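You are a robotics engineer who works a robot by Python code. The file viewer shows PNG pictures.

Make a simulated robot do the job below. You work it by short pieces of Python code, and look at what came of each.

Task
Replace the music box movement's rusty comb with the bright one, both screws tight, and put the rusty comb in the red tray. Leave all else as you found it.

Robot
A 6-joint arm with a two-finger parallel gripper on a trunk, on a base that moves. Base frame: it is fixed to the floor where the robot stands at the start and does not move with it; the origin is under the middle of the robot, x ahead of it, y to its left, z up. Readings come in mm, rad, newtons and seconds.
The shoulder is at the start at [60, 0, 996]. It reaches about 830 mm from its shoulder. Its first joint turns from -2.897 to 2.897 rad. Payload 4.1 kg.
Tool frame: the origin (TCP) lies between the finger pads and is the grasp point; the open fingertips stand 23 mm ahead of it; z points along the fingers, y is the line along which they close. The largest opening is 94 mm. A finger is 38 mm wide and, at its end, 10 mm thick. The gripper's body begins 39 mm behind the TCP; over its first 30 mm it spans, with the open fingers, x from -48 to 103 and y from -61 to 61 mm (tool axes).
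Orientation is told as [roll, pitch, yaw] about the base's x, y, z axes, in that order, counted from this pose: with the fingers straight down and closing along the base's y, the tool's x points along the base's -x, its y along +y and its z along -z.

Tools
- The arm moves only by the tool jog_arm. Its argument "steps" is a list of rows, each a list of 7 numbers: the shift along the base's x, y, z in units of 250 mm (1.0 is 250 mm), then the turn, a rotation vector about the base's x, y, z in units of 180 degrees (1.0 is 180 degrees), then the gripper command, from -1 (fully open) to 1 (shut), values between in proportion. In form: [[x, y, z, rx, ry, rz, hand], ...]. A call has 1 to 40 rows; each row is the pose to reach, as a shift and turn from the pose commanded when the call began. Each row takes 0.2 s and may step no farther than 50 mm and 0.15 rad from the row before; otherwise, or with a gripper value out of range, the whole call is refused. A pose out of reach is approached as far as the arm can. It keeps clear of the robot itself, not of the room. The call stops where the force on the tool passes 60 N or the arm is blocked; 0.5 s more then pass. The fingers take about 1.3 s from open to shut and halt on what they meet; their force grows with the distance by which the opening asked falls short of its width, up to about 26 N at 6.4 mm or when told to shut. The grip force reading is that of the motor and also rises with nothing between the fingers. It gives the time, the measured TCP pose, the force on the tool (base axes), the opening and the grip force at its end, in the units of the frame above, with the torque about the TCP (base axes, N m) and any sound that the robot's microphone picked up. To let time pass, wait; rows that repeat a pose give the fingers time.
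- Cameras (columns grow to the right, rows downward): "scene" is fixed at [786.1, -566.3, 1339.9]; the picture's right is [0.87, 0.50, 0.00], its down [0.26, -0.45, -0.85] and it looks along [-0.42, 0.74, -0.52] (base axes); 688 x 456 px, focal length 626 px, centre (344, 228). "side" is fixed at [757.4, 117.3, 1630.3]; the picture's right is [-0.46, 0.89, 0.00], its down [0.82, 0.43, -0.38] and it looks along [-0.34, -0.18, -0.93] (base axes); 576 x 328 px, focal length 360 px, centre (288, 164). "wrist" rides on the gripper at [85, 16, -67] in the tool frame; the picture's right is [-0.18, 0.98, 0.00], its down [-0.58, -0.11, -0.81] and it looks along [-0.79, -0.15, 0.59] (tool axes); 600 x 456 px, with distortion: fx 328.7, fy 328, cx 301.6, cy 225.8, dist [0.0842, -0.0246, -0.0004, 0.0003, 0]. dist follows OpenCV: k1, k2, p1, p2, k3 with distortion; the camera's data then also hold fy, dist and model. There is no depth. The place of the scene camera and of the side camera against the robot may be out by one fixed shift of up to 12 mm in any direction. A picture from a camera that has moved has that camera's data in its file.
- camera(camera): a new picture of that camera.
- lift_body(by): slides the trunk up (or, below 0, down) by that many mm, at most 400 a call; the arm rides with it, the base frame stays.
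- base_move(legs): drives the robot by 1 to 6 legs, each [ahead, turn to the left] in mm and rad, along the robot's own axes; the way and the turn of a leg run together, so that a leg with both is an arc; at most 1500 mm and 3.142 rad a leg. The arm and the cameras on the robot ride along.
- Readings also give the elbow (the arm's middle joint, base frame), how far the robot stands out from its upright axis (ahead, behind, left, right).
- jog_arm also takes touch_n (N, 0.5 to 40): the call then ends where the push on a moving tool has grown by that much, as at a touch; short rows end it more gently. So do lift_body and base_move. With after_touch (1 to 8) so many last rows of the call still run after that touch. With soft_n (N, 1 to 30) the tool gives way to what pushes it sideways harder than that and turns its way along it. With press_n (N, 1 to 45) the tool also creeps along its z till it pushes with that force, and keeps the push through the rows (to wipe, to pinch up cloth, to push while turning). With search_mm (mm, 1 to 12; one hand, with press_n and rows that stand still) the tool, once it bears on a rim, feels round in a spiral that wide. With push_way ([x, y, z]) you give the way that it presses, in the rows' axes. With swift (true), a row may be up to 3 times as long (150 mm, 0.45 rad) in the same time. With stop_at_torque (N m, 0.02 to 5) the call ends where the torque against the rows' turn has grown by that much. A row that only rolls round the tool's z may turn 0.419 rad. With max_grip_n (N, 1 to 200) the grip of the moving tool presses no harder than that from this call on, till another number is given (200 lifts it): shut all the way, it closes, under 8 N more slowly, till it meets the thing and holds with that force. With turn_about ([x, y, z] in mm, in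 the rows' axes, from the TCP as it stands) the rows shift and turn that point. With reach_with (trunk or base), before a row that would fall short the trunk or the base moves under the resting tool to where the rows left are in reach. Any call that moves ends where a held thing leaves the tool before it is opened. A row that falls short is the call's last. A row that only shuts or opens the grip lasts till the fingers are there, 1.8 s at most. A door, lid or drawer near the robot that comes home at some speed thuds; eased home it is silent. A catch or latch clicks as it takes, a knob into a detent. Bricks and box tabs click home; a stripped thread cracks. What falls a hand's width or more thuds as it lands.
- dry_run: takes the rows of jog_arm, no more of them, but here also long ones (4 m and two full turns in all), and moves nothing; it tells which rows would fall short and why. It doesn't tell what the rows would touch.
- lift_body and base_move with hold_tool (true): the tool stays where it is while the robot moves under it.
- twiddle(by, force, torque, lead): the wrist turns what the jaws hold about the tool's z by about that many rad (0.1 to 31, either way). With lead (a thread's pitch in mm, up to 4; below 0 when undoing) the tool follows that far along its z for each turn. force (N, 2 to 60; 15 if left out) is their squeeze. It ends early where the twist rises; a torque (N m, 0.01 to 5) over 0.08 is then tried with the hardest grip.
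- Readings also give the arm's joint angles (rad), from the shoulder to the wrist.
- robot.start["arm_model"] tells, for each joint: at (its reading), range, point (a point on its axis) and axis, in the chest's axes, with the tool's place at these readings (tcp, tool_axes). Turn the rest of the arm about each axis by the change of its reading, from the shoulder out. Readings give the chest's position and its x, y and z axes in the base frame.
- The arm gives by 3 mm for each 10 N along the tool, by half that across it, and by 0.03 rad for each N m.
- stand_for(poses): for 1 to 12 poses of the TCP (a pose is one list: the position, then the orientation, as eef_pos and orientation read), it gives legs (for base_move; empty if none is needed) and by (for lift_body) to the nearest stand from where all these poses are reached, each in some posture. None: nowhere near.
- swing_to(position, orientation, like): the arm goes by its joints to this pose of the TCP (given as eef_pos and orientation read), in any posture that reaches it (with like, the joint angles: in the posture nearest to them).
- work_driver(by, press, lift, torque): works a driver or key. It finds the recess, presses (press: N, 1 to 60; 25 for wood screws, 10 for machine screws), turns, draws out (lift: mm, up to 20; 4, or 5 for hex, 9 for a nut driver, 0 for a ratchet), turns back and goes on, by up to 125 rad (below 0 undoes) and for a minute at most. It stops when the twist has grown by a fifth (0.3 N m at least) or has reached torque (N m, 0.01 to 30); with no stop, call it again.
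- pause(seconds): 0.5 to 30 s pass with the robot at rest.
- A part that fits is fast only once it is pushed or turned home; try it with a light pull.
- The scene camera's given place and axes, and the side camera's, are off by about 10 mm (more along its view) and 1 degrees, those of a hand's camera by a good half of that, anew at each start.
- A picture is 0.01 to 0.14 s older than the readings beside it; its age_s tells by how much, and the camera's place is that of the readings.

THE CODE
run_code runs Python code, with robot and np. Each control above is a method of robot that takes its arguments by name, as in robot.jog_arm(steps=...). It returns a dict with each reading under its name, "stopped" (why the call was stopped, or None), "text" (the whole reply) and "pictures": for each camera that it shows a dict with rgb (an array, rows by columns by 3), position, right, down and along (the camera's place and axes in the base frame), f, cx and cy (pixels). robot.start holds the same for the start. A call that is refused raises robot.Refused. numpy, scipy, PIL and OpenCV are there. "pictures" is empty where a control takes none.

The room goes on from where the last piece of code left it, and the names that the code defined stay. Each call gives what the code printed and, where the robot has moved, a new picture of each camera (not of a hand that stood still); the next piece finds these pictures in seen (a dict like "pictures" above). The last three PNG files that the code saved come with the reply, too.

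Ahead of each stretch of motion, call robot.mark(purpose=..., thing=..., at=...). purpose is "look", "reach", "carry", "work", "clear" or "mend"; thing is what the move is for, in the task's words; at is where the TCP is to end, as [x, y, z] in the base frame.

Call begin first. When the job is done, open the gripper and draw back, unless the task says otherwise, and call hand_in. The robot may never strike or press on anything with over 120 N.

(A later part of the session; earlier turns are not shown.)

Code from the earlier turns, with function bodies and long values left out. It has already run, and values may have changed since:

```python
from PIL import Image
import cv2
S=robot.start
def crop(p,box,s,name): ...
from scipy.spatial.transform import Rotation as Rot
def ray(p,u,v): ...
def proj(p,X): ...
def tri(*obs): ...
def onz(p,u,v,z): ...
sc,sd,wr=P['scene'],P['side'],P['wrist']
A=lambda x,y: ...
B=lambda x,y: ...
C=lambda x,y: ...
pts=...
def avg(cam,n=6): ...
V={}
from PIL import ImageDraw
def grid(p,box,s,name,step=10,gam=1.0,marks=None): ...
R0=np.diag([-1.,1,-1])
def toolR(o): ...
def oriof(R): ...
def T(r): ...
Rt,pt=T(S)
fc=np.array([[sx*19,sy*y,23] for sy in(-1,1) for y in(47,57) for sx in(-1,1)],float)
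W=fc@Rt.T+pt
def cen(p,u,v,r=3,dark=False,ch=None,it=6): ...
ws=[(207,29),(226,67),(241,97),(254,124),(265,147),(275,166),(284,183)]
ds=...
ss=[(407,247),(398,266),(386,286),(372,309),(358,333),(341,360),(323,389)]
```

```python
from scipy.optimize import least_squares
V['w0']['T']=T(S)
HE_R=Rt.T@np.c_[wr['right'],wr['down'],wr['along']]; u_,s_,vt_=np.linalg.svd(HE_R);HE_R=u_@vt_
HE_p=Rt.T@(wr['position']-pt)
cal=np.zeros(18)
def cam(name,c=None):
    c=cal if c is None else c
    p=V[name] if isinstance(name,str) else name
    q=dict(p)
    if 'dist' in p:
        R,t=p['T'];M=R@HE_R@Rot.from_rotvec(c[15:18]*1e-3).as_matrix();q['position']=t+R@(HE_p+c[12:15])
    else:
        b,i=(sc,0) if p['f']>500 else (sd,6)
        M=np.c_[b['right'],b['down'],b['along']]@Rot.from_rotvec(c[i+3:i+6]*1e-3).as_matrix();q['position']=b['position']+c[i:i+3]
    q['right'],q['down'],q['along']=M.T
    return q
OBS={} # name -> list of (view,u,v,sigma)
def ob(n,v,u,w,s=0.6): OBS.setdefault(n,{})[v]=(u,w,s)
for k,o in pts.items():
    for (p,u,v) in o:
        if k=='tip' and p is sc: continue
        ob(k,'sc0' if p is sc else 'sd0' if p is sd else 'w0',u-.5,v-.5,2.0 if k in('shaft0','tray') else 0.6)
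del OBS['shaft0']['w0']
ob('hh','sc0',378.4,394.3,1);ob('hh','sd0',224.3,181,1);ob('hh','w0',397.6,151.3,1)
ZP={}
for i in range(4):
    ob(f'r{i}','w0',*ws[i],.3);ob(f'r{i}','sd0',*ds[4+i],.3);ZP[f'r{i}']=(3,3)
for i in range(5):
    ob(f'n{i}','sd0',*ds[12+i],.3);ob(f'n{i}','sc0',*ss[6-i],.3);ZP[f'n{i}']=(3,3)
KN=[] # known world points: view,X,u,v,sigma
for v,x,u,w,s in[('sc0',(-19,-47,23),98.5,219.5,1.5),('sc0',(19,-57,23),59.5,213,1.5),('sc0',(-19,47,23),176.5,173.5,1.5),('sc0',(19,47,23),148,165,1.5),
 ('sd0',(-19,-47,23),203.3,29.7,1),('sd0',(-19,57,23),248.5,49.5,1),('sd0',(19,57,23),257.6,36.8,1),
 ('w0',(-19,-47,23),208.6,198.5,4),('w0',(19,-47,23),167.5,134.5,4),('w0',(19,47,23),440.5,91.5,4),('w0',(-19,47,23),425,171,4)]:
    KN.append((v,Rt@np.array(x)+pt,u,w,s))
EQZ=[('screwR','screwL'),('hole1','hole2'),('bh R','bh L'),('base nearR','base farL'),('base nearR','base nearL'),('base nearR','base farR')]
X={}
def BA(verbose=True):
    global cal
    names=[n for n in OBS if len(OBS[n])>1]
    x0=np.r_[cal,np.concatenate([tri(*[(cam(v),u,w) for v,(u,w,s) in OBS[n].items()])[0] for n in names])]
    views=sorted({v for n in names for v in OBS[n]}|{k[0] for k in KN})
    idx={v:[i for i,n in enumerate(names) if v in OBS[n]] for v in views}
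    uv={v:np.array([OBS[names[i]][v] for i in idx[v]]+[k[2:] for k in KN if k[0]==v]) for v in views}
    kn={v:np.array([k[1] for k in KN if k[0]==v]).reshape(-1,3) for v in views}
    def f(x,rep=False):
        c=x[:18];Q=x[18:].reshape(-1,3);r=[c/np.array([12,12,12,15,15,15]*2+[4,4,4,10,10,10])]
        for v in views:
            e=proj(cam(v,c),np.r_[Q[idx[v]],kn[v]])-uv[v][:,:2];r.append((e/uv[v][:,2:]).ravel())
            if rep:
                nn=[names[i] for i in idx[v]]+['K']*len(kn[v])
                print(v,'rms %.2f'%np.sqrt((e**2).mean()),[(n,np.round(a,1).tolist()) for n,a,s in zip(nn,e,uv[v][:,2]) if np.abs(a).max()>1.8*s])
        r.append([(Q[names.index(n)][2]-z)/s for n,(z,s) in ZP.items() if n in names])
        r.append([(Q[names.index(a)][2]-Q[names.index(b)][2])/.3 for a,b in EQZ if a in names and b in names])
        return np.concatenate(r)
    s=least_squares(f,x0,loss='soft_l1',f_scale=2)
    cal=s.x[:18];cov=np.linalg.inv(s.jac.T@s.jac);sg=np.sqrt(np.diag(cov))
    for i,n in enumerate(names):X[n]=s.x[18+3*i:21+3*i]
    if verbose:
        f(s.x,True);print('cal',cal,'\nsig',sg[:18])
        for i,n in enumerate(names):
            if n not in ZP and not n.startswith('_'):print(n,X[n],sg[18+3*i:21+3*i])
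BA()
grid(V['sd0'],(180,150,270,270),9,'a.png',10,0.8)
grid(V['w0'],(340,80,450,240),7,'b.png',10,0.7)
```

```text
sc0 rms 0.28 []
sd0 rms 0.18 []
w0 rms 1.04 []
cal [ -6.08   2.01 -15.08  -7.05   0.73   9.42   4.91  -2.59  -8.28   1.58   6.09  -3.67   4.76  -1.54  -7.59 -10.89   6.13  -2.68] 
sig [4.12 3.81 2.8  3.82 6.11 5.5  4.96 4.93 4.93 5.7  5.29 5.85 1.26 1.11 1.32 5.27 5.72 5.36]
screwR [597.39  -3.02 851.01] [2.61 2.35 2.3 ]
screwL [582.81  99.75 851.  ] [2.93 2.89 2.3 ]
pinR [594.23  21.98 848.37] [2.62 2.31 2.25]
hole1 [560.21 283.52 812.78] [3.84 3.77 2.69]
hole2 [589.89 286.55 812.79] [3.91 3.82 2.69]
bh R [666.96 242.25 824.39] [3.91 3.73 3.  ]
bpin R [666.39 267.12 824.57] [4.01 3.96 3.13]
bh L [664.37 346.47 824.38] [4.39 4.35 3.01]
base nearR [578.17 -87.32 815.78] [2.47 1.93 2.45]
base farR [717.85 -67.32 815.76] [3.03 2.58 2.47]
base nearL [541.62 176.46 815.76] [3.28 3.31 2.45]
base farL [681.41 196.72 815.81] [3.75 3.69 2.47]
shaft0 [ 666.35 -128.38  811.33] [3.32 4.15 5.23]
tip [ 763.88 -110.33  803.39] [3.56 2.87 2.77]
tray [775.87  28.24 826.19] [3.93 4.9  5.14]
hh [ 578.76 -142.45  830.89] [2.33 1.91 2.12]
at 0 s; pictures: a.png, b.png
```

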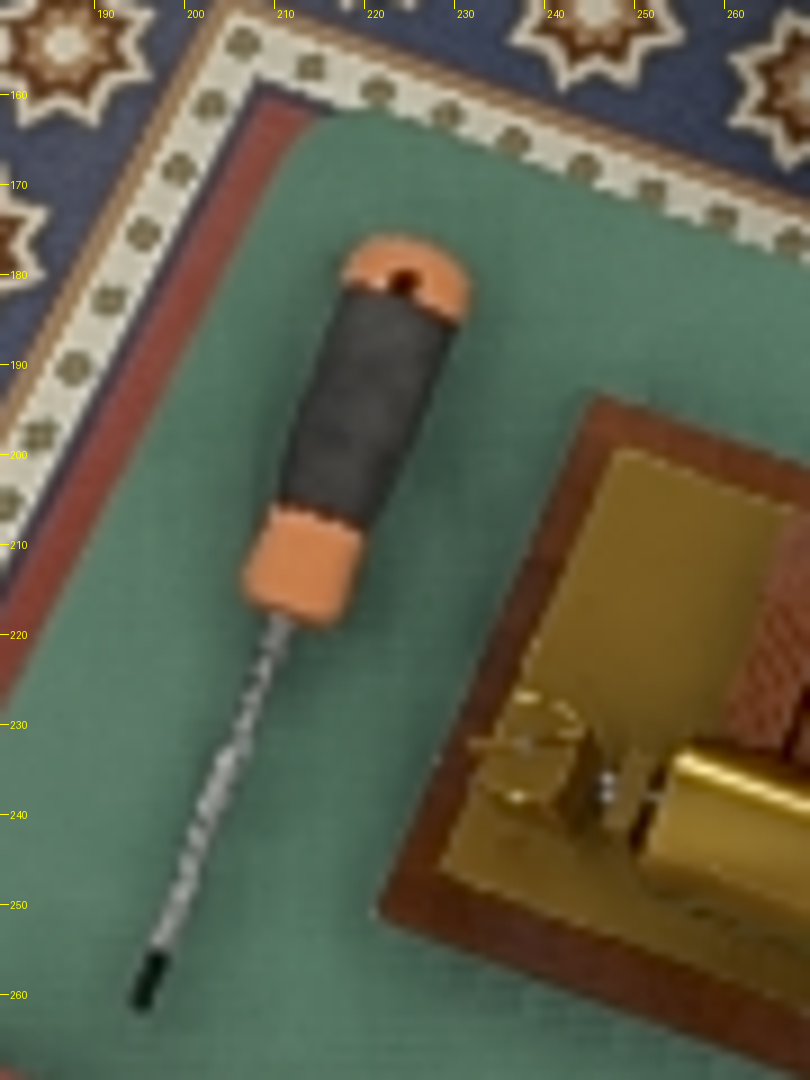

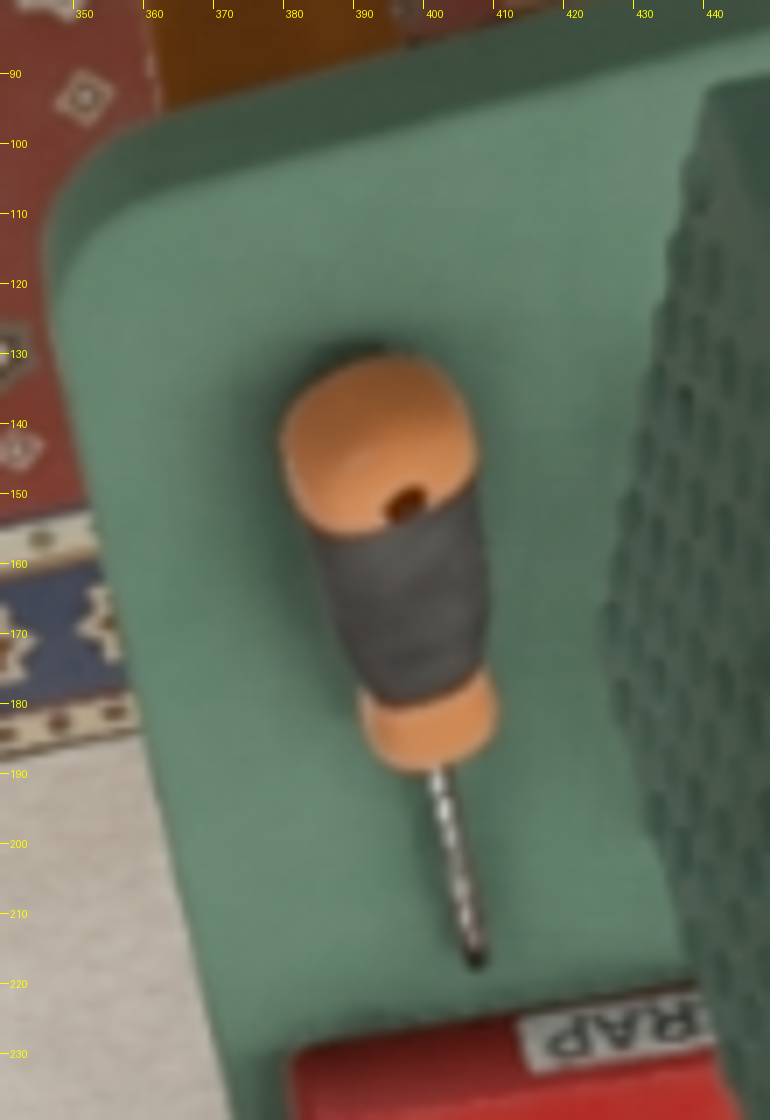

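```python
csc,csd,cw=cam('sc0'),cam('sd0'),cam('w0')
ZT=801
E=[onz(csd,230,164.3,ZT),onz(csd,269,178.8,ZT),onz(csd,575,291,ZT),onz(csc,353.7,361,ZT),onz(csc,322,418,ZT),onz(csc,454,190,ZT),onz(cw,370,105.5,ZT),onz(cw,440,87,ZT)]
print(np.array(E))
print('right edge',onz(csd,207,174,ZT),onz(csd,180,227,ZT),onz(cw,353.5,155,ZT),onz(cw,372,238,ZT))
print('handle end',onz(csd,225.3,176,817),'w',onz(csd,217.6,181,817),onz(csd,230.8,185.5,817))
print('mid',onz(csd,212.5,196,815),onz(csd,225,200,815),'neck',onz(csd,210,205.5,814),onz(csd,220.3,209,814))
print('shaft',onz(csd,211,218.5,811),onz(csd,195.2,261.5,803))
print('wrist',onz(cw,379.5,144,817),onz(cw,407.7,143,817),onz(cw,401.8,190,811),onz(cw,407.5,217.5,803))
AM=S['arm_model']
JI=[0,1,3,4,5,6]
lo=np.array([AM['range'][i][0] for i in JI]);hi=np.array([AM['range'][i][1] for i in JI])
def fk(q6,st=S):
    R=np.eye(3);t=np.zeros(3);Ps=[]
    for k,i in enumerate(JI):
        a=np.array(AM['axis'][i]);p=np.array(AM['point'][i]);Ps.append(R@p+t)
        Ri=Rot.from_rotvec(a/np.linalg.norm(a)*(q6[k]-AM['at'][i])).as_matrix()
        t=R@(p-Ri@p)+t;R=R@Ri
    Cx=np.array(st['chest axes']).T;cp=np.array(st['chest position'])
    return Cx@R@np.array(AM['tool_axes']).T,Cx@(R@np.array(AM['tcp'])+t)+cp,np.array(Ps)@Cx.T+cp
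def ik(R,p,q0,st=S):
    def f(q):
        a,b,_=fk(q,st);return np.r_[(b-p)/200,Rot.from_matrix(a@R.T).as_rotvec()]
    s=least_squares(f,np.clip(q0,lo+1e-3,hi-1e-3),bounds=(lo,hi));return s.x,np.linalg.norm(s.fun)
q0=np.array(S['joint angles'])[JI]
print(fk(q0))
def Rz_(d): return Rot.from_euler('z',d,degrees=True).as_matrix()
def Rh(yaw,dip): # level hand, camera on top
    z=np.array([np.cos(np.radians(dip)),0,-np.sin(np.radians(dip))]);x=np.array([np.sin(np.radians(dip)),0,np.cos(np.radians(dip))])
    return Rz_(yaw)@np.c_[x,np.cross(z,x),z]
rng=np.random.default_rng(0)
def allik(R,p,st=S,n=25):
    out=[]
    for i in range(n):
        q,e=ik(R,np.array(p,float),rng.uniform(lo,hi),st)
        if e<1e-3 and not any(np.abs(q-o).max()<.02 for o in out):out.append(q)
    return out
for q in allik(Rh(10,5),[580,-143,822]): print('level',q,fk(q)[2][[2,4]])
for yw in(0,90,180,-90):
  for q in allik(Rz_(yw)@R0,[597,-3,1030]): print(yw,q)
```

```text
[[ 528.47 -163.17  801.  ]
 [ 516.78  -60.05  801.  ]
 [ 432.93  649.71  801.  ]
 [ 517.41  -84.19  801.  ]
 [ 529.15 -176.02  801.  ]
 [ 467.41  373.91  801.  ]
 [ 526.48 -173.29  801.  ]
 [ 517.9   -95.13  801.  ]]
right edge [ 576.48 -199.28  801.  ] [ 715.27 -183.58  801.  ] [ 602.16 -196.49  801.  ] [ 823.8  -171.84  801.  ]
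handle end [ 564.04 -151.98  817.  ] w [ 583.34 -161.44  817.  ] [ 578.37 -128.03  817.  ]
mid [ 620.02 -152.9   815.  ] [ 614.67 -122.07  815.  ] neck [ 641.97 -146.05  814.  ] [ 637.93 -120.63  814.  ]
shaft [ 666.45 -128.46  811.  ] [ 763.65 -109.7   803.  ]
wrist [ 574.53 -163.21  817.  ] [ 579.78 -127.7   817.  ] [ 678.87 -127.22  811.  ] [ 764.81 -110.61  803.  ]
(array([[-1.  ,  0.  , -0.01],
       [ 0.  ,  1.  , -0.  ],
       [ 0.01, -0.  , -1.  ]]), array([ 368.8 , -227.64, 1076.21]), array([[  60.45,   -0.15,  834.61],
       [  60.41,   -0.15,  995.52],
       [ 100.17,  -29.3 , 1305.86],
       [ 191.63,  -96.5 , 1312.76],
       [ 369.91, -227.38, 1253.23],
       [ 369.46, -227.45, 1183.22]]))
level [ 0.47  0.92  1.98 -0.67 -1.29 -2.99] [[ 302.13 -121.42 1155.55]
 [ 406.35 -173.7   837.48]]
level [0.47 0.92 1.98 2.47 1.29 0.15] [[ 302.18 -121.34 1155.53]
 [ 406.34 -173.65  837.46]]
0 [ 0.01  0.57  1.2   0.    1.37 -0.01]
90 [ 0.01  0.57  1.2   0.    1.37 -1.58]
-90 [0.01 0.57 1.2  0.   1.37 1.57]
at 0 s; pictures: none, as the robot has not moved
```

```python
def ontool(p,u,v,ax,val,Tt):
    o,d=ray(p,u,v);o=Tt[0].T@(o-Tt[1]);d=Tt[0].T@d;return o+d*(val-o[ax])/d[ax]
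T0=T(S)
for uv in[(137,134),(162.5,124),(131,91),(157,83)]: print('box',ontool(csc,*uv,0,-48,T0))
for uv in[(88.5,153),(127,134)]: print('rail',ontool(csc,*uv,2,-39,T0))
for uv in[(238.5,26),(221,19)]: print('rail sd',ontool(csd,*uv,2,-39,T0))
print('box sd',ontool(csd,216,25,0,-48,T0))
for a,b in[((88.5,153),None)]: pass
for uv in[(85,128.5),(40,118.5),(77,90),(30,80)]: print('body',ontool(csc,*uv,1,-52,T0))
def rows_to(cur,goal,hand,step=40,ang=0.13,n=None):
    (Ra,pa),(Rb,pb)=cur,goal
    rv=Rot.from_matrix(Rb@Ra.T).as_rotvec();d=np.array(pb)-pa
    n=n or int(max(1,np.ceil(np.linalg.norm(d)/step),np.ceil(np.linalg.norm(rv)/ang)))
    return [list(d*k/n/250)+list(rv*k/n/np.pi)+[hand] for k in range(1,n+1)]
r=robot.dry_run(steps=rows_to(T0,(Rh(10.5,6),[500,-160,840]),-.3));print(r['text'])
print(robot.stand_for(poses=[[500,-160,840]+list(oriof(Rh(10.5,6))),[565,-149,823]+list(oriof(Rh(10.5,6))),[597,-3,1030,0,0,0],[666,295,850,0,0,1.57],[840,-60,850,0,0,1.57]])['text'])
for p in([530,-155,826],[565,-149,823],[565,-149,900]):
  for q in allik(Rh(10.5,6),p): print('level',q,fk(q)[2][[2,4]].ravel())
```

```text
box [-48.   -15.62 -46.99]
box [-48.    12.75 -45.21]
box [-48.   -13.19 -81.7 ]
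box [-48.    14.46 -79.74]
rail [-26.76 -47.9  -39.  ]
rail [-25.45  -6.49 -39.  ]
rail sd [-23.7   45.86 -39.  ]
rail sd [-24.6   9.7 -39. ]
box sd [-48.    15.87 -49.04]
body [-35.29 -52.   -62.63]
body [ 16.03 -52.   -60.96]
body [-36.85 -52.   -92.72]
body [ 14.97 -52.   -92.12]
every row is in reach
legs: [[0.0, 0.464], [335.4, 0.0], [0.0, -0.464]]
by: 100.0
level [0.56 0.86 2.12 2.38 1.35 0.11] [ 280.87 -139.07 1171.13  356.9  -187.11  844.53]
level [0.5  0.9  2.02 2.43 1.29 0.15] [ 294.58 -127.9  1161.61  391.9  -181.11  841.53]
level [ 0.5   0.9   2.02 -0.71 -1.29 -2.99] [ 294.52 -127.98 1161.64  391.92 -181.16  841.56]
level [0.5  0.66 2.1  2.4  1.18 0.25] [ 254.44 -106.   1218.89  391.9  -181.11  918.53]
level [ 0.5   0.66  2.1  -0.75 -1.18 -2.89] [ 254.38 -106.06 1218.91  391.92 -181.16  918.56]
at 0 s; pictures: scene, wrist, side
```

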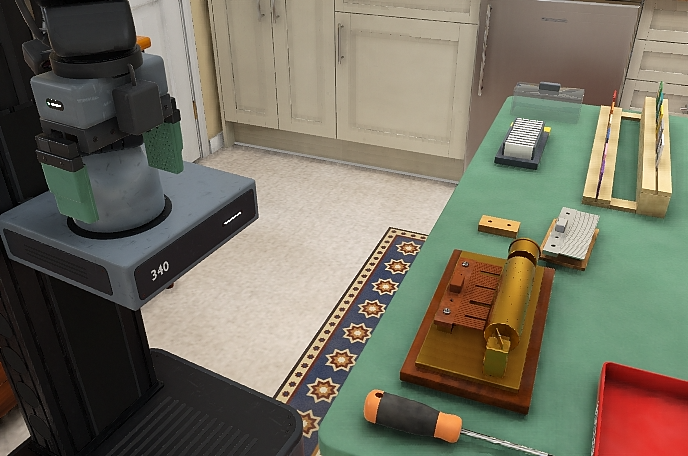

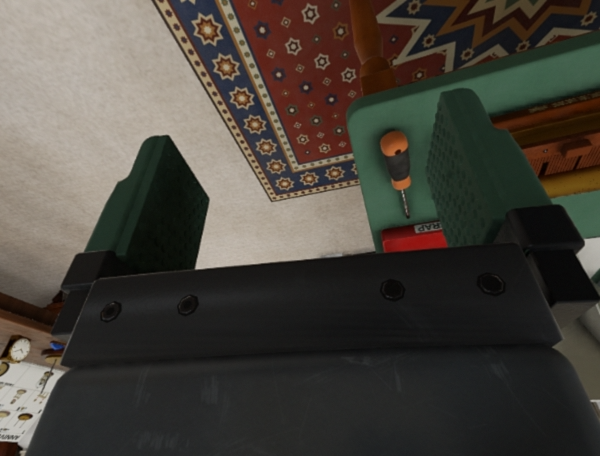

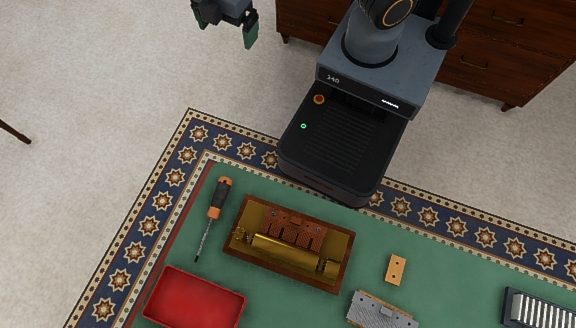

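```python
H=lambda w: float(np.clip(1-2*w/94.,-1,1))
st=S
def Q(r=None): return np.array((r or st)['joint angles'])[JI]
def show(r):
    print({k:r.get(k) for k in('stopped','time_s','eef_pos','orientation','ft_force','moment','grip_width','finger_force','joint angles')})
    ex=[l for l in r['text'].split('\n') if not any(l.startswith(k) for k in('time_s','eef_pos','orientation','ft_force:','moment','grip_width','finger_force','joint angles','elbow','trunk travel','robot x','stands out','chest'))]
    if ex: print('  >>',' | '.join(ex))
def mkrows(base,path):
    Ra,pa=base
    return [list((np.array(p)-pa)/250)+list(Rot.from_matrix(R@Ra.T).as_rotvec()/np.pi)+[float(h)] for R,p,h in path]
def resample(dense,step=40,ang=0.12,ease=True):
    c=[0]
    for a,b in zip(dense[:-1],dense[1:]):
        c.append(c[-1]+max(np.linalg.norm(b[1]-a[1])/step,np.linalg.norm(Rot.from_matrix(b[0]@a[0].T).as_rotvec())/ang,1e-6))
    c=np.array(c);L=c[-1]
    if ease and L>2:
        n=int(np.ceil(L+1.2));w=np.ones(n);w[0]=.5;w[-1]=.3
    else:
        n=int(max(1,np.ceil(L)));w=np.ones(n)
    out=[]
    for s in np.cumsum(w)/w.sum()*L:
        i=min(np.searchsorted(c,s-1e-9),len(c)-1);i=max(i,1);t=(s-c[i-1])/(c[i]-c[i-1]);a,b=dense[i-1],dense[i]
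        out.append((Rot.from_rotvec(t*Rot.from_matrix(b[0]@a[0].T).as_rotvec()).as_matrix()@a[0],a[1]+t*(b[1]-a[1]),a[2]+t*(b[2]-a[2])))
    return out
def jpath(A_,B_,qa,qb,h0,h1,n=60,bump=None):
    qa,ea=ik(*A_,qa,st);qb,eb=ik(B_[0],np.array(B_[1],float),qb,st);assert ea<1e-3 and eb<1e-3,(ea,eb)
    out=[]
    for t in np.linspace(0,1,n):
        R,p,_=fk(qa+t*(qb-qa),st);R=Rot.from_matrix(R).as_matrix()
        if bump is not None:p=p+np.array(bump)*np.sin(np.pi*t)
        out.append((R,p,h0+t*(h1-h0)))
    return out
QL=np.array([0.56,0.86,2.12,2.38,1.35,0.11])
D=jpath(T0,(Rh(10.8,6),[495,-162,850]),Q(),QL,-1,H(56))
path=resample(D)
for R,p,h in path:
    v=dict(V['w0']);v['T']=(R,p)
    print(p,R[:,2],R[:,0],proj(cam(v),[X['hh'],X['screwR'],X['screwL']]).ravel().round())
print(robot.dry_run(steps=mkrows(T0,path))['text'])
```

```text
[ 363.6  -219.88 1071.7 ] [ 0.01  0.05 -1.  ] [-1.    0.03 -0.01] [387. 150. 512. 149. 622. 119.]
[ 371.76 -205.85 1056.23] [ 0.03  0.15 -0.99] [-1.    0.09 -0.01] [367. 150. 493. 134. 600.  92.]
[ 379.65 -192.04 1042.48] [ 0.05  0.25 -0.97] [-0.99  0.15 -0.01] [349. 153. 474. 123. 576.  68.]
[ 387.35 -178.67 1030.44] [ 0.07  0.34 -0.94] [-0.98  0.21  0.  ] [332. 158. 455. 114. 552.  47.]
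[ 394.95 -165.92 1019.86] [ 0.09  0.42 -0.9 ] [-0.96  0.28  0.03] [318. 167. 438. 108. 527.  29.]
[ 402.48 -153.95 1010.6 ] [ 0.12  0.5  -0.86] [-0.94  0.34  0.06] [306. 177. 421. 103. 502.  13.]
[ 409.99 -142.95 1002.54] [ 0.15  0.57 -0.81] [-0.91  0.39  0.1 ] [297. 188. 405. 100. 476.   0.]
[ 417.51 -133.    995.44] [ 0.19  0.63 -0.75] [-0.88  0.44  0.15] [292. 201. 390.  99. 450. -10.]
[ 425.04 -124.2   989.13] [ 0.23  0.68 -0.69] [-0.85  0.49  0.21] [289. 213. 377.  98. 424. -19.]
[ 432.58 -116.67  983.46] [ 0.27  0.73 -0.63] [-0.81  0.53  0.27] [288. 225. 364.  98. 398. -25.]
[ 440.08 -110.45  978.2 ] [ 0.31  0.76 -0.57] [-0.76  0.56  0.33] [291. 236. 353.  99. 373. -30.]
[ 447.53 -105.55  973.19] [ 0.36  0.78 -0.51] [-0.71  0.58  0.39] [295. 246. 343.  99. 347. -33.]
[ 454.87 -101.99  968.26] [ 0.41  0.8  -0.45] [-0.66  0.6   0.46] [302. 254. 333.  99. 322. -35.]
[462.02 -99.85 963.23] [ 0.46  0.8  -0.39] [-0.6   0.6   0.53] [310. 260. 323.  98. 297. -35.]
[468.91 -99.03 957.95] [ 0.51  0.79 -0.33] [-0.54  0.6   0.59] [320. 264. 314.  96. 271. -35.]
[475.46 -99.5  952.28] [ 0.56  0.78 -0.28] [-0.48  0.58  0.66] [330. 264. 304.  94. 246. -34.]
[ 481.56 -101.23  946.1 ] [ 0.62  0.75 -0.23] [-0.41  0.56  0.72] [340. 262. 293.  90. 219. -31.]
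[ 487.09 -104.19  939.26] [ 0.67  0.72 -0.19] [-0.35  0.53  0.77] [349. 256. 281.  85. 192. -28.]
[ 491.95 -108.26  931.69] [ 0.72  0.68 -0.16] [-0.28  0.49  0.82] [358. 247. 268.  80. 165. -24.]
[ 496.02 -113.36  923.33] [ 0.77  0.63 -0.13] [-0.22  0.44  0.87] [364. 235. 252.  73. 135. -19.]
[ 499.17 -119.37  914.1 ] [ 0.81  0.57 -0.1 ] [-0.16  0.39  0.91] [368. 219. 233.  66. 105. -12.]
[ 501.25 -126.23  903.94] [ 0.86  0.51 -0.09] [-0.1   0.33  0.94] [368. 199. 211.  59.  73.  -3.]
[ 502.13 -133.79  892.85] [ 0.89  0.44 -0.08] [-0.04  0.26  0.96] [363. 177. 185.  52.  39.   7.]
[ 501.7  -141.91  880.86] [ 0.93  0.37 -0.08] [0.01 0.19 0.98] [352. 151. 154.  46.   3.  20.]
[ 499.84 -150.46  867.99] [ 0.95  0.29 -0.09] [0.05 0.12 0.99] [335. 124. 119.  41. -34.  35.]
[ 496.33 -159.31  854.25] [ 0.97  0.21 -0.1 ] [0.09 0.04 0.99] [309.  94.  78.  38. -74.  54.]
[ 495. -162.  850.] [ 0.98  0.19 -0.1 ] [0.1  0.02 0.99] [300.  86.  65.  38. -86.  60.]
every row is in reach
at 0 s; pictures: scene, wrist, side
```

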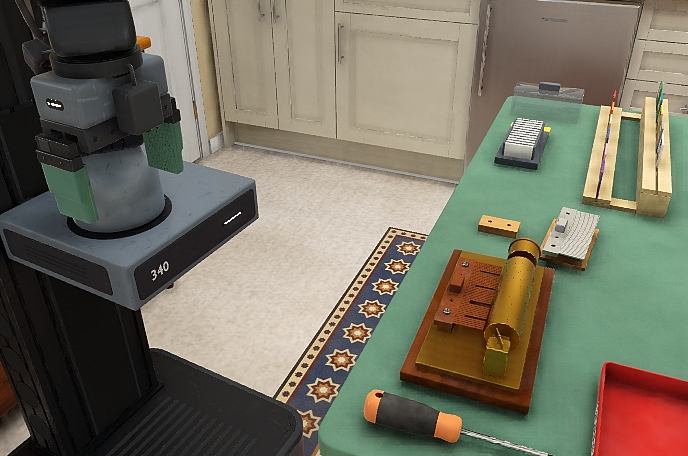

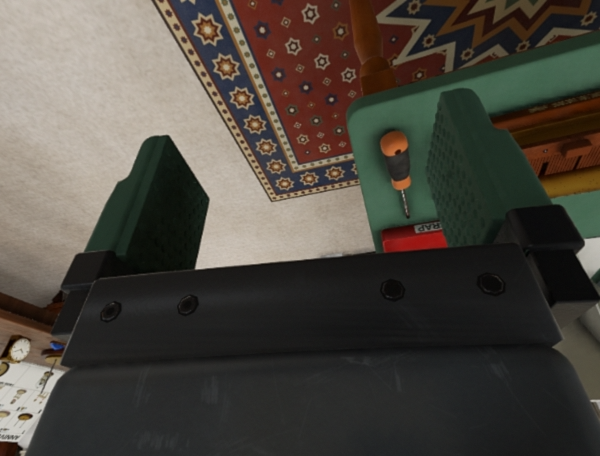

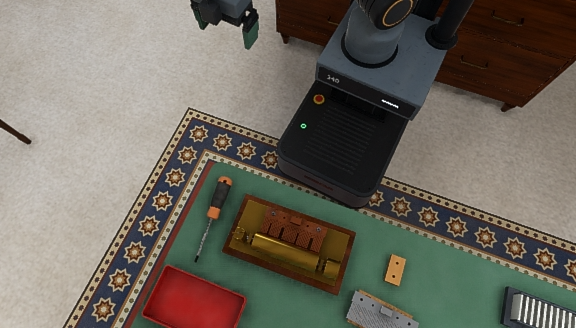

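```python
CMD=T0; HAND=-1
LOG=[]
def run(path,quiet=False,**kw):
    global st,CMD,HAND
    r=robot.jog_arm(steps=mkrows(CMD,path),**kw);st=r;LOG.append(r['text'])
    HAND=path[-1][2]
    CMD=(path[-1][0],np.array(path[-1][1],float)) if not r['stopped'] else T(r)
    if not quiet:show(r)
    return r
def snap(tag,cams=('wrist','scene','side'),n=4):
    for c in cams:
        k={'wrist':'w','scene':'sc','side':'sd'}[c]+tag
        V[k]=avg(c,n);V[k]['Tr']=T(st);V[k]['gw']=st['grip_width']
        if c=='wrist':
            M=np.c_[V[k]['right'],V[k]['down'],V[k]['along']];u,s,vt=np.linalg.svd(M@HE_R.T);R=u@vt
            V[k]['T']=(R,V[k]['position']-R@HE_p)
            print('pose from picture',V[k]['T'][1],'vs',st['eef_pos'],Rot.from_matrix(R@T(st)[0].T).as_rotvec()*1000)
robot.mark(purpose='reach',thing='screwdriver',at=[567,-149,826])
r=run(path[:17]);snap('1')
if not r['stopped']:
    r=run(path[17:]);snap('2')
grid(V['w1'],(0,0,600,300),2.5,'a.png',20,0.7)
grid(V['w2'],(0,0,600,300),2.5,'b.png',20,0.7)
```

```text
{'stopped': None, 'time_s': 3.9, 'eef_pos': [482.7, -100.5, 947.2], 'orientation': [1.23, 0.799, -0.93], 'ft_force': [-1.0, 0.1, 0.1], 'moment': [-0.01, 0.0, -0.03], 'grip_width': 69.9, 'finger_force': 0.0, 'joint angles': [0.63, 0.522, 0.0, 2.054, 1.482, 1.342, -0.154]}
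  >> joints allow a turn about the tool's z of: [3.142, -2.793]
pose from picture [481.41 -98.91 947.6 ] vs [482.7, -100.5, 947.2] [-0.15  0.19 -2.47]
{'stopped': None, 'time_s': 7.1, 'eef_pos': [497.5, -161.4, 848.9], 'orientation': [0.017, 1.472, -2.932], 'ft_force': [0.1, -0.3, -0.2], 'moment': [0.02, -0.03, 0.04], 'grip_width': 58.0, 'finger_force': 0.0, 'joint angles': [0.627, 0.789, 0.0, 2.199, 2.307, 1.361, 0.113]}
  >> joints allow a turn about the tool's z of: [2.793, -2.967]
pose from picture [ 496.25 -160.17  851.18] vs [497.5, -161.4, 848.9] [ 2.17  0.74 -3.47]
at 7 s; pictures: scene, wrist, side, a.png, b.png
```

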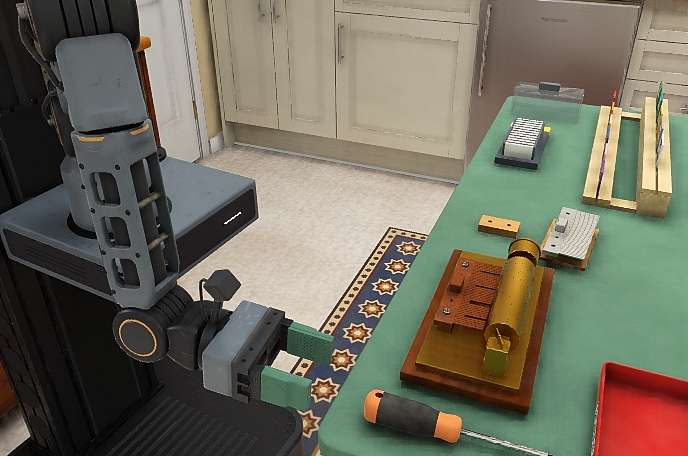

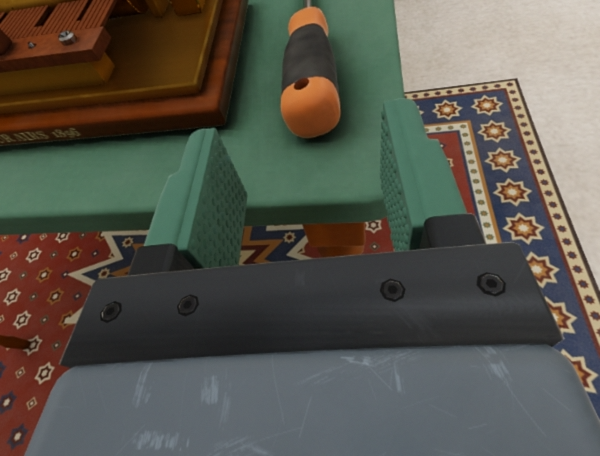

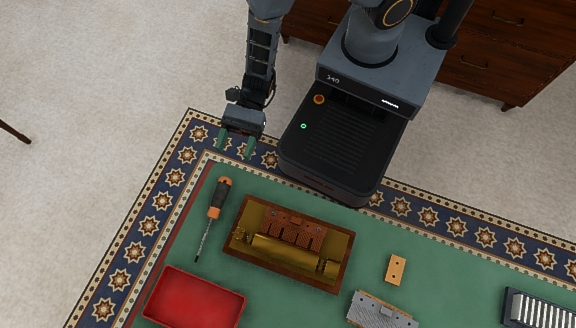

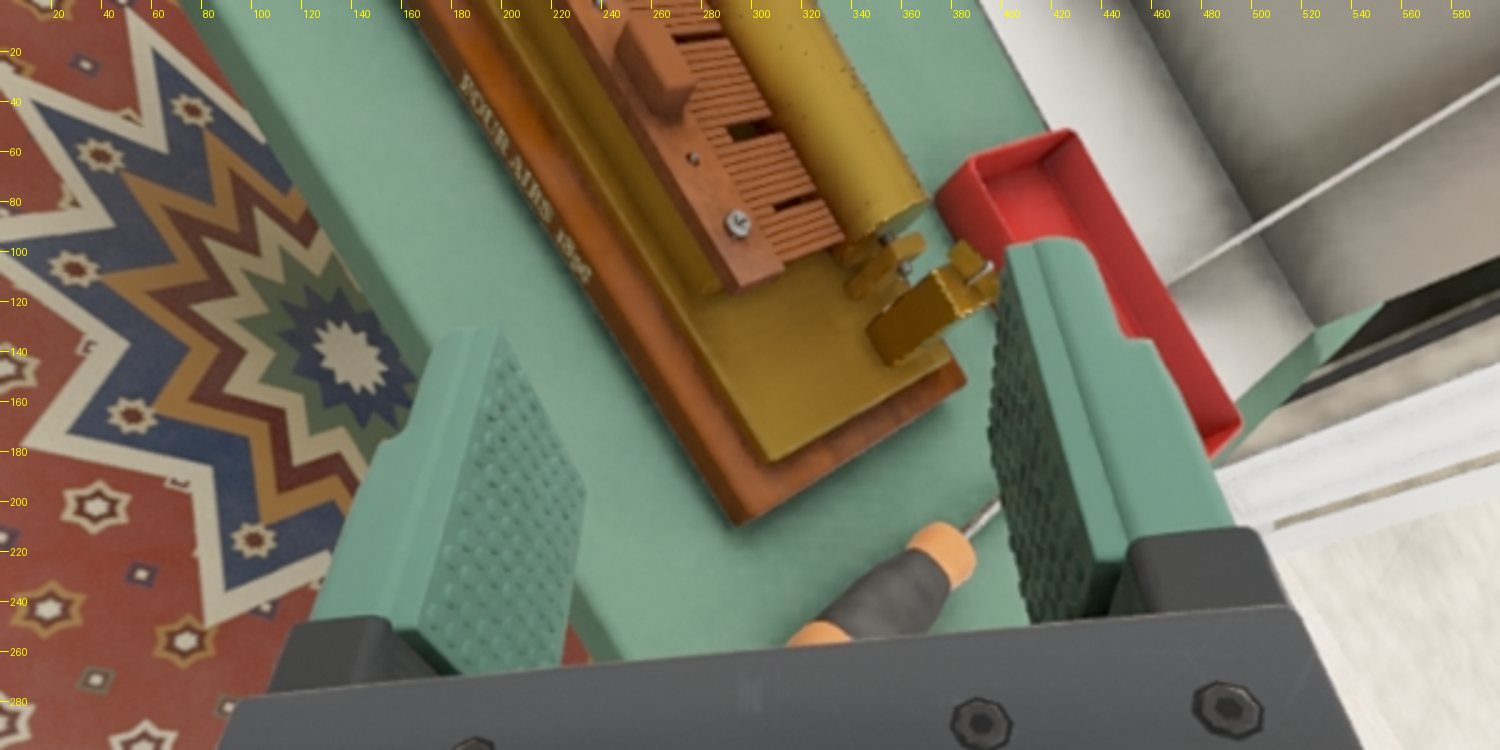

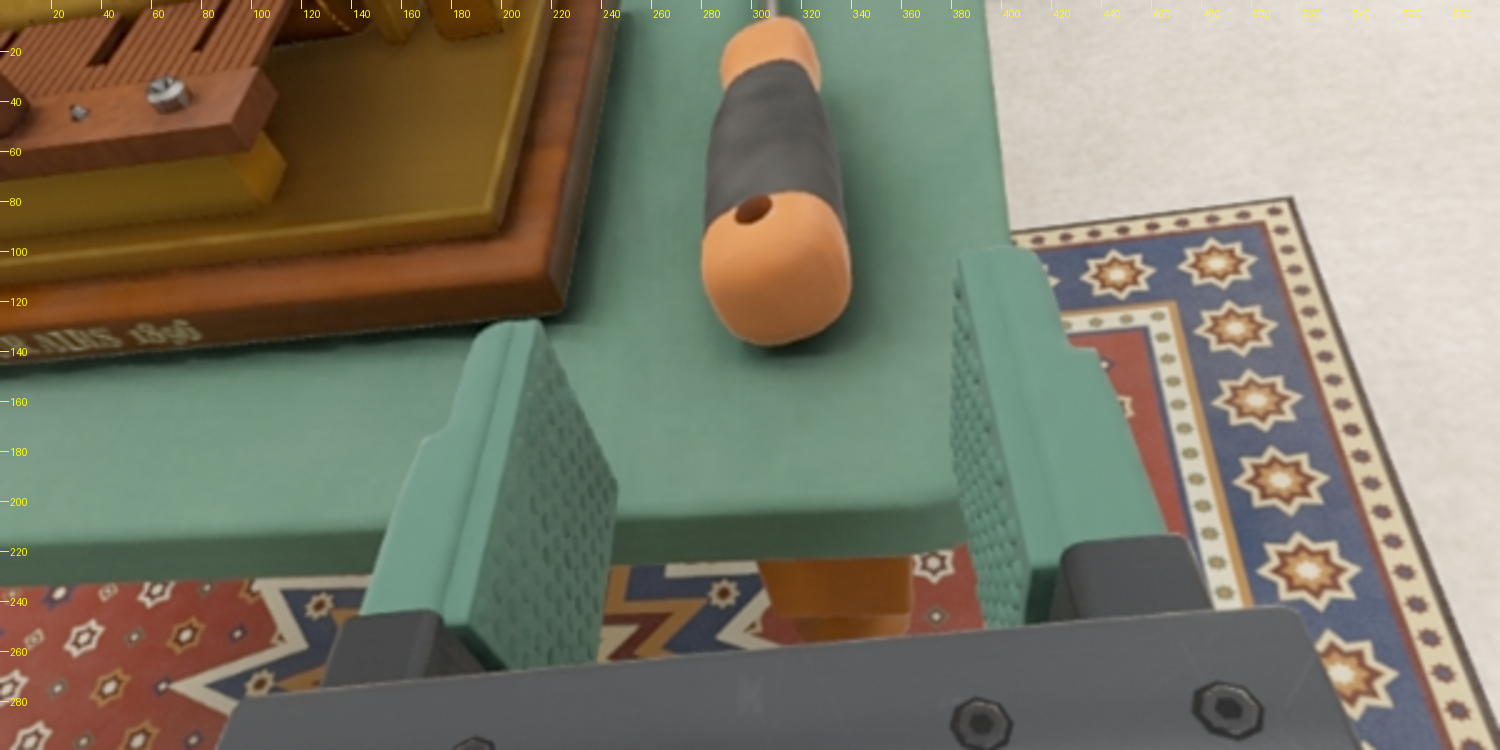

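```python
V['w0']['Tr']=T0
for k in('w0','w1','w2'):
    R,p=V[k]['Tr'];print(k,R.T@(V[k]['position']-p),(R.T@np.c_[V[k]['right'],V[k]['down'],V[k]['along']]).round(4).ravel().tolist())
print(CMD[1])
def tiles(items,name,r=14,s=10,gam=.7,cols=4):
    ims=[]
    for it in items:
        k,u,v=it[:3];b=(int(round(u))-r,int(round(v))-r,int(round(u))+r,int(round(v))+r)
        grid(V[k],b,s,'/tmp/t.bmp',5,gam,[(u,v)]);im=Image.open('/tmp/t.bmp').copy()
        ImageDraw.Draw(im).text((40,2*r*s-14),k+' '+(it[3] if len(it)>3 else '')+' %.1f %.1f'%(u,v),fill='white');ims.append(im)
    w=2*r*s;out=Image.new('RGB',(w*min(cols,len(ims)),w*((len(ims)-1)//cols+1)))
    for i,im in enumerate(ims):out.paste(im,(w*(i%cols),w*(i//cols)))
    out.save(name)
tiles([('w1',295,87.5),('w1',276.5,63),('w1',298.5,205.5),('w1',309,183),('w2',66,35.5),('w2',31.5,44),('w2',222,108),('w2',198.5,84),('w2',300.5,83),('w1',386.5,151),('sc0',415,361.5),('sd0',248,199.5),('sc0',399.5,371.5),('sd0',245.8,193.7),('sc0',446,310.5),('w0',545.3,150.3)],'a.png')
```

```text
w0 [ 82.7   16.57 -67.03] [-0.1835, -0.5823, -0.792, 0.983, -0.107, -0.1491, 0.0021, -0.8059, 0.5921]
w1 [ 84.53  15.36 -66.59] [-0.1841, -0.5808, -0.7929, 0.983, -0.1086, -0.1486, 0.0002, -0.8068, 0.5909]
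w2 [ 84.86  15.12 -68.27] [-0.1861, -0.5818, -0.7918, 0.9826, -0.1111, -0.1492, -0.0011, -0.8057, 0.5923]
[ 495. -162.  850.]
at 7 s; pictures: a.png
```

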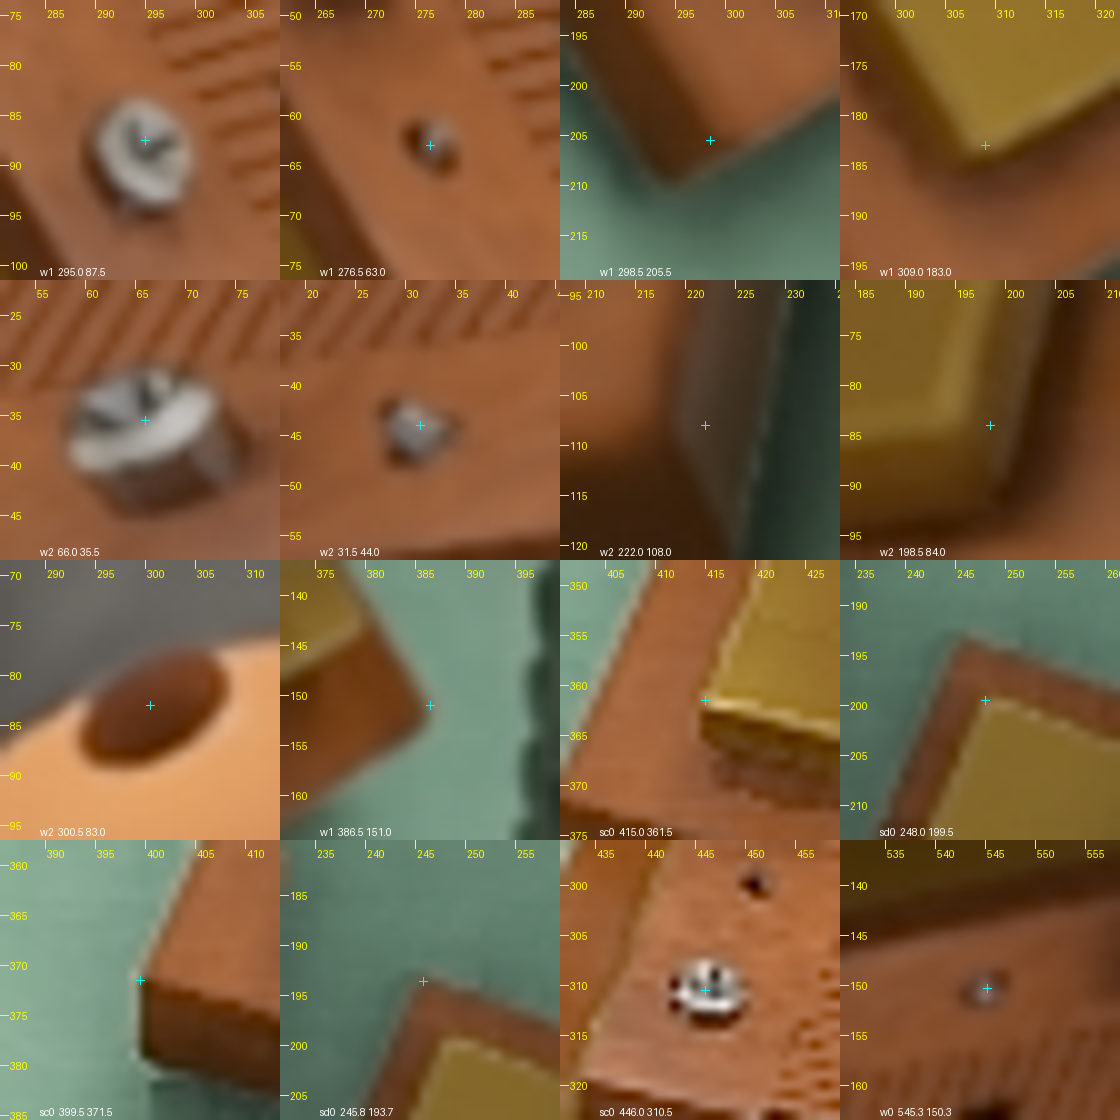

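```python
M=sum(V[k]['Tr'][0].T@np.c_[V[k]['right'],V[k]['down'],V[k]['along']] for k in('w0','w1','w2'));u_,s_,vt_=np.linalg.svd(M);HE_R=u_@vt_
HE_p=np.array([84.7,15.8,-67.1])
def setT(p):
    M=np.c_[p['right'],p['down'],p['along']];u,s,vt=np.linalg.svd(M@HE_R.T);R=u@vt;p['T']=(R,p['position']-R@HE_p);return p['T']
for k in('w0','w1','w2'):print(setT(V[k])[1])
ob('screwR','w1',295.6,88.0,.4);ob('screwR','w2',65.3,35,.5);ob('screwR','sc0',446.2,309.6,.4)
ob('pinR','w1',277,62.7);ob('pinR','w2',30.7,43.5);ob('pinR','sc0',451.3,299.3,1)
ob('base nearR','w1',299,205.8);ob('base nearR','w2',219,109.5);ob('base nearR','sd0',245.8,193);ob('base farR','w1',387,152.2)
ob('plate','w1',307.8,184.3);ob('plate','w2',195.3,85);ob('plate','sc0',414.6,362);ob('plate','sd0',248,199)
ob('basebot','w1',294.3,210.3);ob('basebot','w2',225,123.5,1);ob('basebot','sc0',399.6,379.2)
ob('hh','w2',301,83.3,1)
w2s=[cen(V['w2'],*q,r=3,ch=2) for q in[(486,105),(493,130),(502,159),(512,191),(523,227)]]
for q,i in zip(w2s,(6,5,4,3,2)):
    ob(f'r{i}','w2',*q,.4);ob(f'r{i}','w0',*ws[i],.3);ZP[f'r{i}']=(3,3)
KN=[k for k in KN if k[0]!='w0']
BA()
for k,pp in(('w0',[(208.6,198.5,-47),(167.5,134.5,-47),(440.5,91.5,47),(425,171,47)]),('w2',[(246.5,194,-29),(215.5,127,-29),(382.5,99.5,29),(379.5,176,29)])):
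    for u,v,y in pp: print(k,ontool(cam(k),u,v,1,y,V[k]['T']),ontool(cam(k),u,v,2,23,V[k]['T']))
R,p=V['w2']['T']
fc2=np.array([[sx*19,sy*y,23] for sy in(-1,1) for y in(29,39) for sx in(-1,1)],float)@R.T+p
grid(V['sc2'],(190,270,370,440),6,'a.png',10,.7,proj(cam('sc2'),fc2))
grid(V['sd2'],(200,80,290,180),8,'b.png',10,.7,proj(cam('sd2'),fc2))
```

```text
[ 361.37 -226.15 1080.  ]
[ 482.79 -100.19  946.66]
[ 496.3  -160.92  849.21]
sc0 rms 0.33 []
sd0 rms 0.20 []
w0 rms 0.17 []
w1 rms 0.49 [('base nearR', [1.2, 0.9])]
w2 rms 0.32 [('base nearR', [-1.3, -0.0])]
cal [ -4.32  -0.64 -13.36  -5.65   2.73   7.37   6.78  -1.64  -3.81  -0.25   6.79  -3.21   4.24  -1.4   -9.23 -12.53   7.05  -0.96] 
sig [2.9  2.79 1.33 2.63 3.6  2.48 3.55 2.4  2.71 2.39 3.17 2.54 0.81 0.5  0.89 0.89 0.94 2.84]
screwR [599.59  -1.13 852.77] [1.27 0.6  0.94]
screwL [585.12 101.13 852.72] [1.56 1.55 0.97]
pinR [596.11  23.25 850.69] [1.34 0.74 0.98]
hole1 [562.44 286.29 813.97] [2.03 2.33 1.44]
hole2 [592.24 289.35 813.97] [2.1  2.28 1.44]
bh R [669.62 244.69 825.81] [2.16 2.03 1.51]
bpin R [669.04 269.76 825.92] [2.22 2.24 1.8 ]
bh L [667.07 349.5  825.81] [2.43 2.46 1.51]
base nearR [579.84 -86.6  816.06] [1.14 0.55 1.06]
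base farR [720.74 -66.49 816.17] [1.6  0.69 1.1 ]
base nearL [543.49 179.17 816.07] [1.59 1.97 1.08]
base farL [684.   199.59 816.13] [2.05 1.79 1.09]
shaft0 [ 668.73 -127.49  811.49] [2.38 3.61 4.88]
tip [ 766.81 -109.28  804.9 ] [2.03 0.98 2.04]
tray [778.86  29.8  827.01] [2.62 3.97 4.43]
hh [ 580.86 -141.42  831.32] [1.27 0.58 1.2 ]
plate [591.58 -72.02 824.29] [1.2  0.5  1.03]
basebot [580.79 -86.3  804.47] [1.16 0.54 1.14]
w0 [-16.11 -47.    20.69] [-18.6  -48.46  23.  ]
w0 [ 19.76 -47.    20.85] [ 18.24 -48.36  23.  ]
w0 [19.73 47.   20.63] [18.04 47.8  23.  ]
w0 [-16.66  47.    21.33] [-18.46  47.56  23.  ]
w2 [-15.44 -29.    20.03] [-18.65 -30.34  23.  ]
w2 [ 19.7  -29.    21.31] [ 18.5  -29.75  23.  ]
w2 [21.09 29.   19.81] [18.84 29.48 23.  ]
w2 [-17.03  29.    22.22] [-17.86  29.12  23.  ]
at 7 s; pictures: a.png, b.png
```

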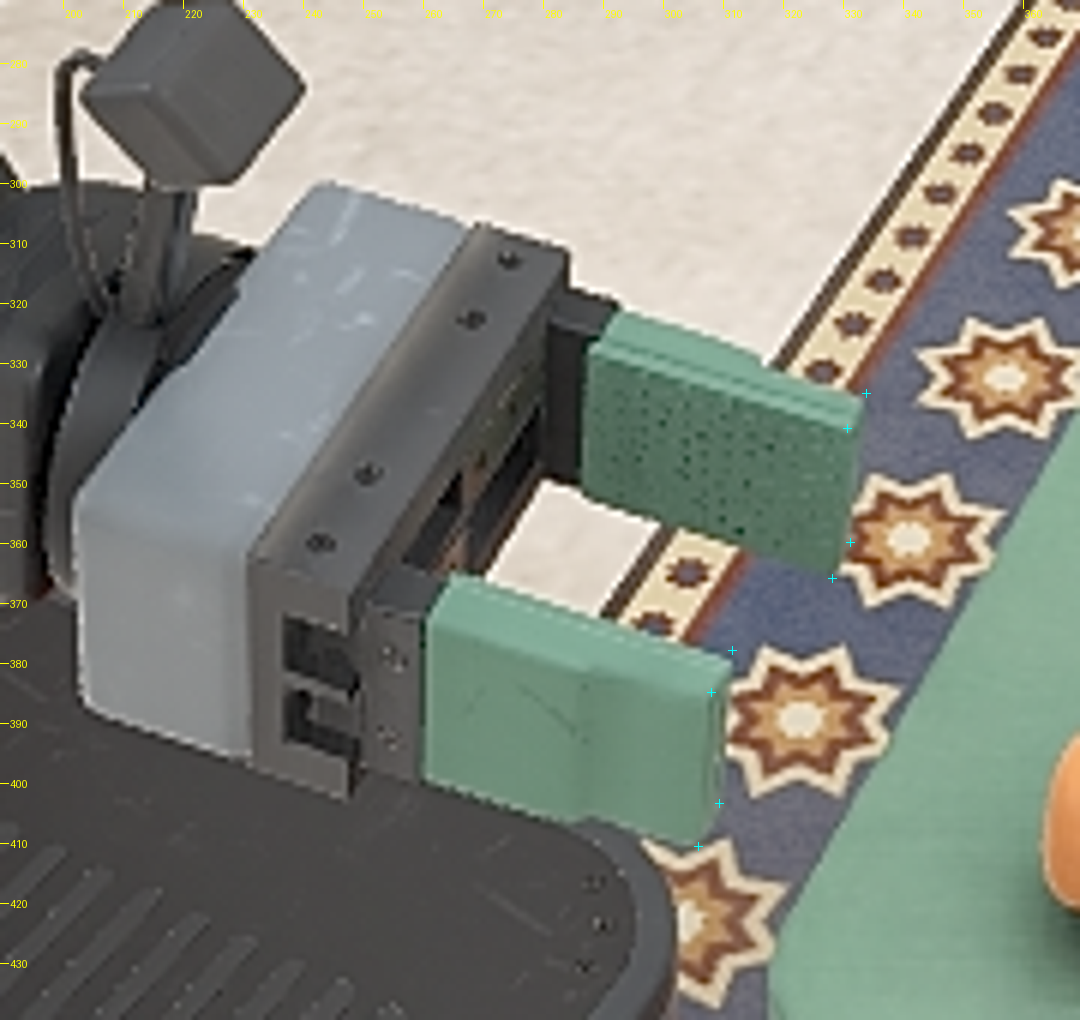

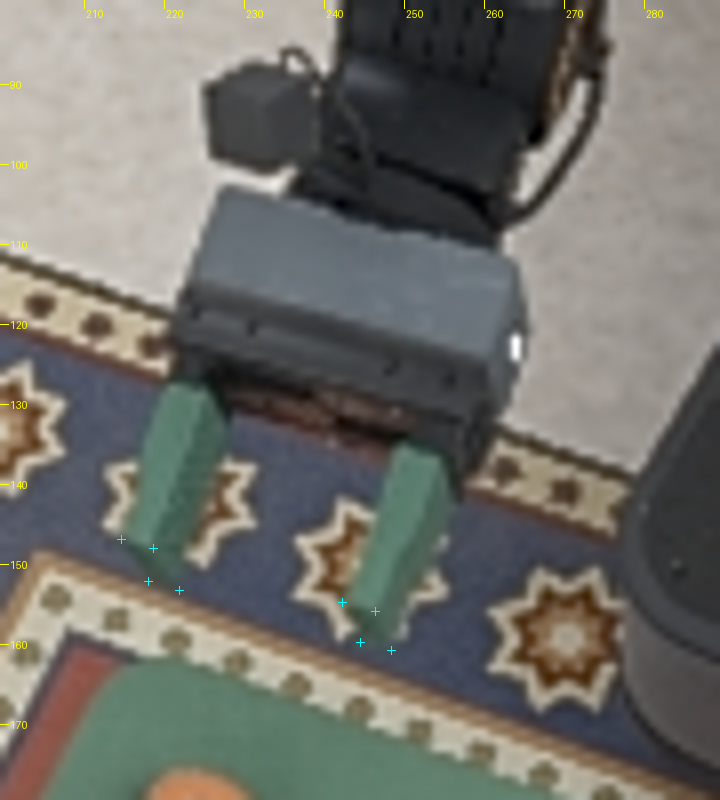

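```python
csc,csd,cw0,cw1,cw2=[cam(k) for k in('sc0','sd0','w0','w1','w2')]
nrm=np.array([np.cos(np.radians(6.6)),np.sin(np.radians(6.6)),0])
for z in(798,801,804):
    E=[onz(csd,230,164.3,z),onz(csd,269,178.8,z),onz(csc,353.7,361,z),onz(csc,322,418,z),onz(cw0,370,105.5,z),onz(cw0,440,87,z),onz(cw2,300,204.3,z),onz(cw2,100,212.5,z),onz(cw1,243,254,z)]
    print(z,np.array(E)@nrm)
print('block corner top/bottom');a=onz(csc,477.6,224.5,814);print(a,[proj(csc,[a[0],a[1],z]) for z in(800,802,804)])
for z in(815,818,821):
    print(z,'w2 rear',onz(cw2,280,103,z),onz(cw2,339.7,110,z),'front',onz(cw2,287,29,z-4),onz(cw2,327.3,30,z-4))
    print('   sd',onz(csd,225.3,176,z),'sc end',onz(csc,363,407,z))
print('shaft',onz(cw2,309.5,2,812),onz(csd,211,218.5,812),X['tip'])
tiles([('sc0',478,227),('sc0',515,233),('sc0',527,408),('w2',300,204)],'a.png')
```

```text
798 [507.09 507.37 504.98 506.13 508.18 508.75 506.23 507.49 506.59]
801 [508.05 508.32 506.15 507.29 505.99 506.55 504.24 505.48 505.17]
804 [509.01 509.28 507.32 508.46 503.79 504.35 502.25 503.46 503.74]
block corner top/bottom
[549.87 265.97 814.  ] [array([[476.64, 232.08]]), array([[476.77, 231.01]]), array([[476.91, 229.93]])]
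815 w2 rear [ 585.59 -124.64  815.  ] [ 578.64 -160.89  815.  ] front [ 664.16 -112.9   811.  ] [ 659.17 -142.52  811.  ]
   sd [ 565.42 -151.8   815.  ] sc end [ 567.99 -151.84  815.  ]
818 w2 rear [ 582.07 -126.1   818.  ] [ 575.28 -161.51  818.  ] front [ 658.99 -114.58  814.  ] [ 654.12 -143.53  814.  ]
   sd [ 566.15 -150.81  818.  ] sc end [ 569.24 -154.27  818.  ]
821 w2 rear [ 578.56 -127.55  821.  ] [ 571.93 -162.13  821.  ] front [ 653.83 -116.25  817.  ] [ 649.06 -144.54  817.  ]
   sd [ 566.89 -149.82  821.  ] sc end [ 570.49 -156.71  821.  ]
shaft [ 692.64 -124.84  812.  ] [ 668.93 -127.32  812.  ] [ 766.81 -109.28  804.9 ]
at 7 s; pictures: a.png
```

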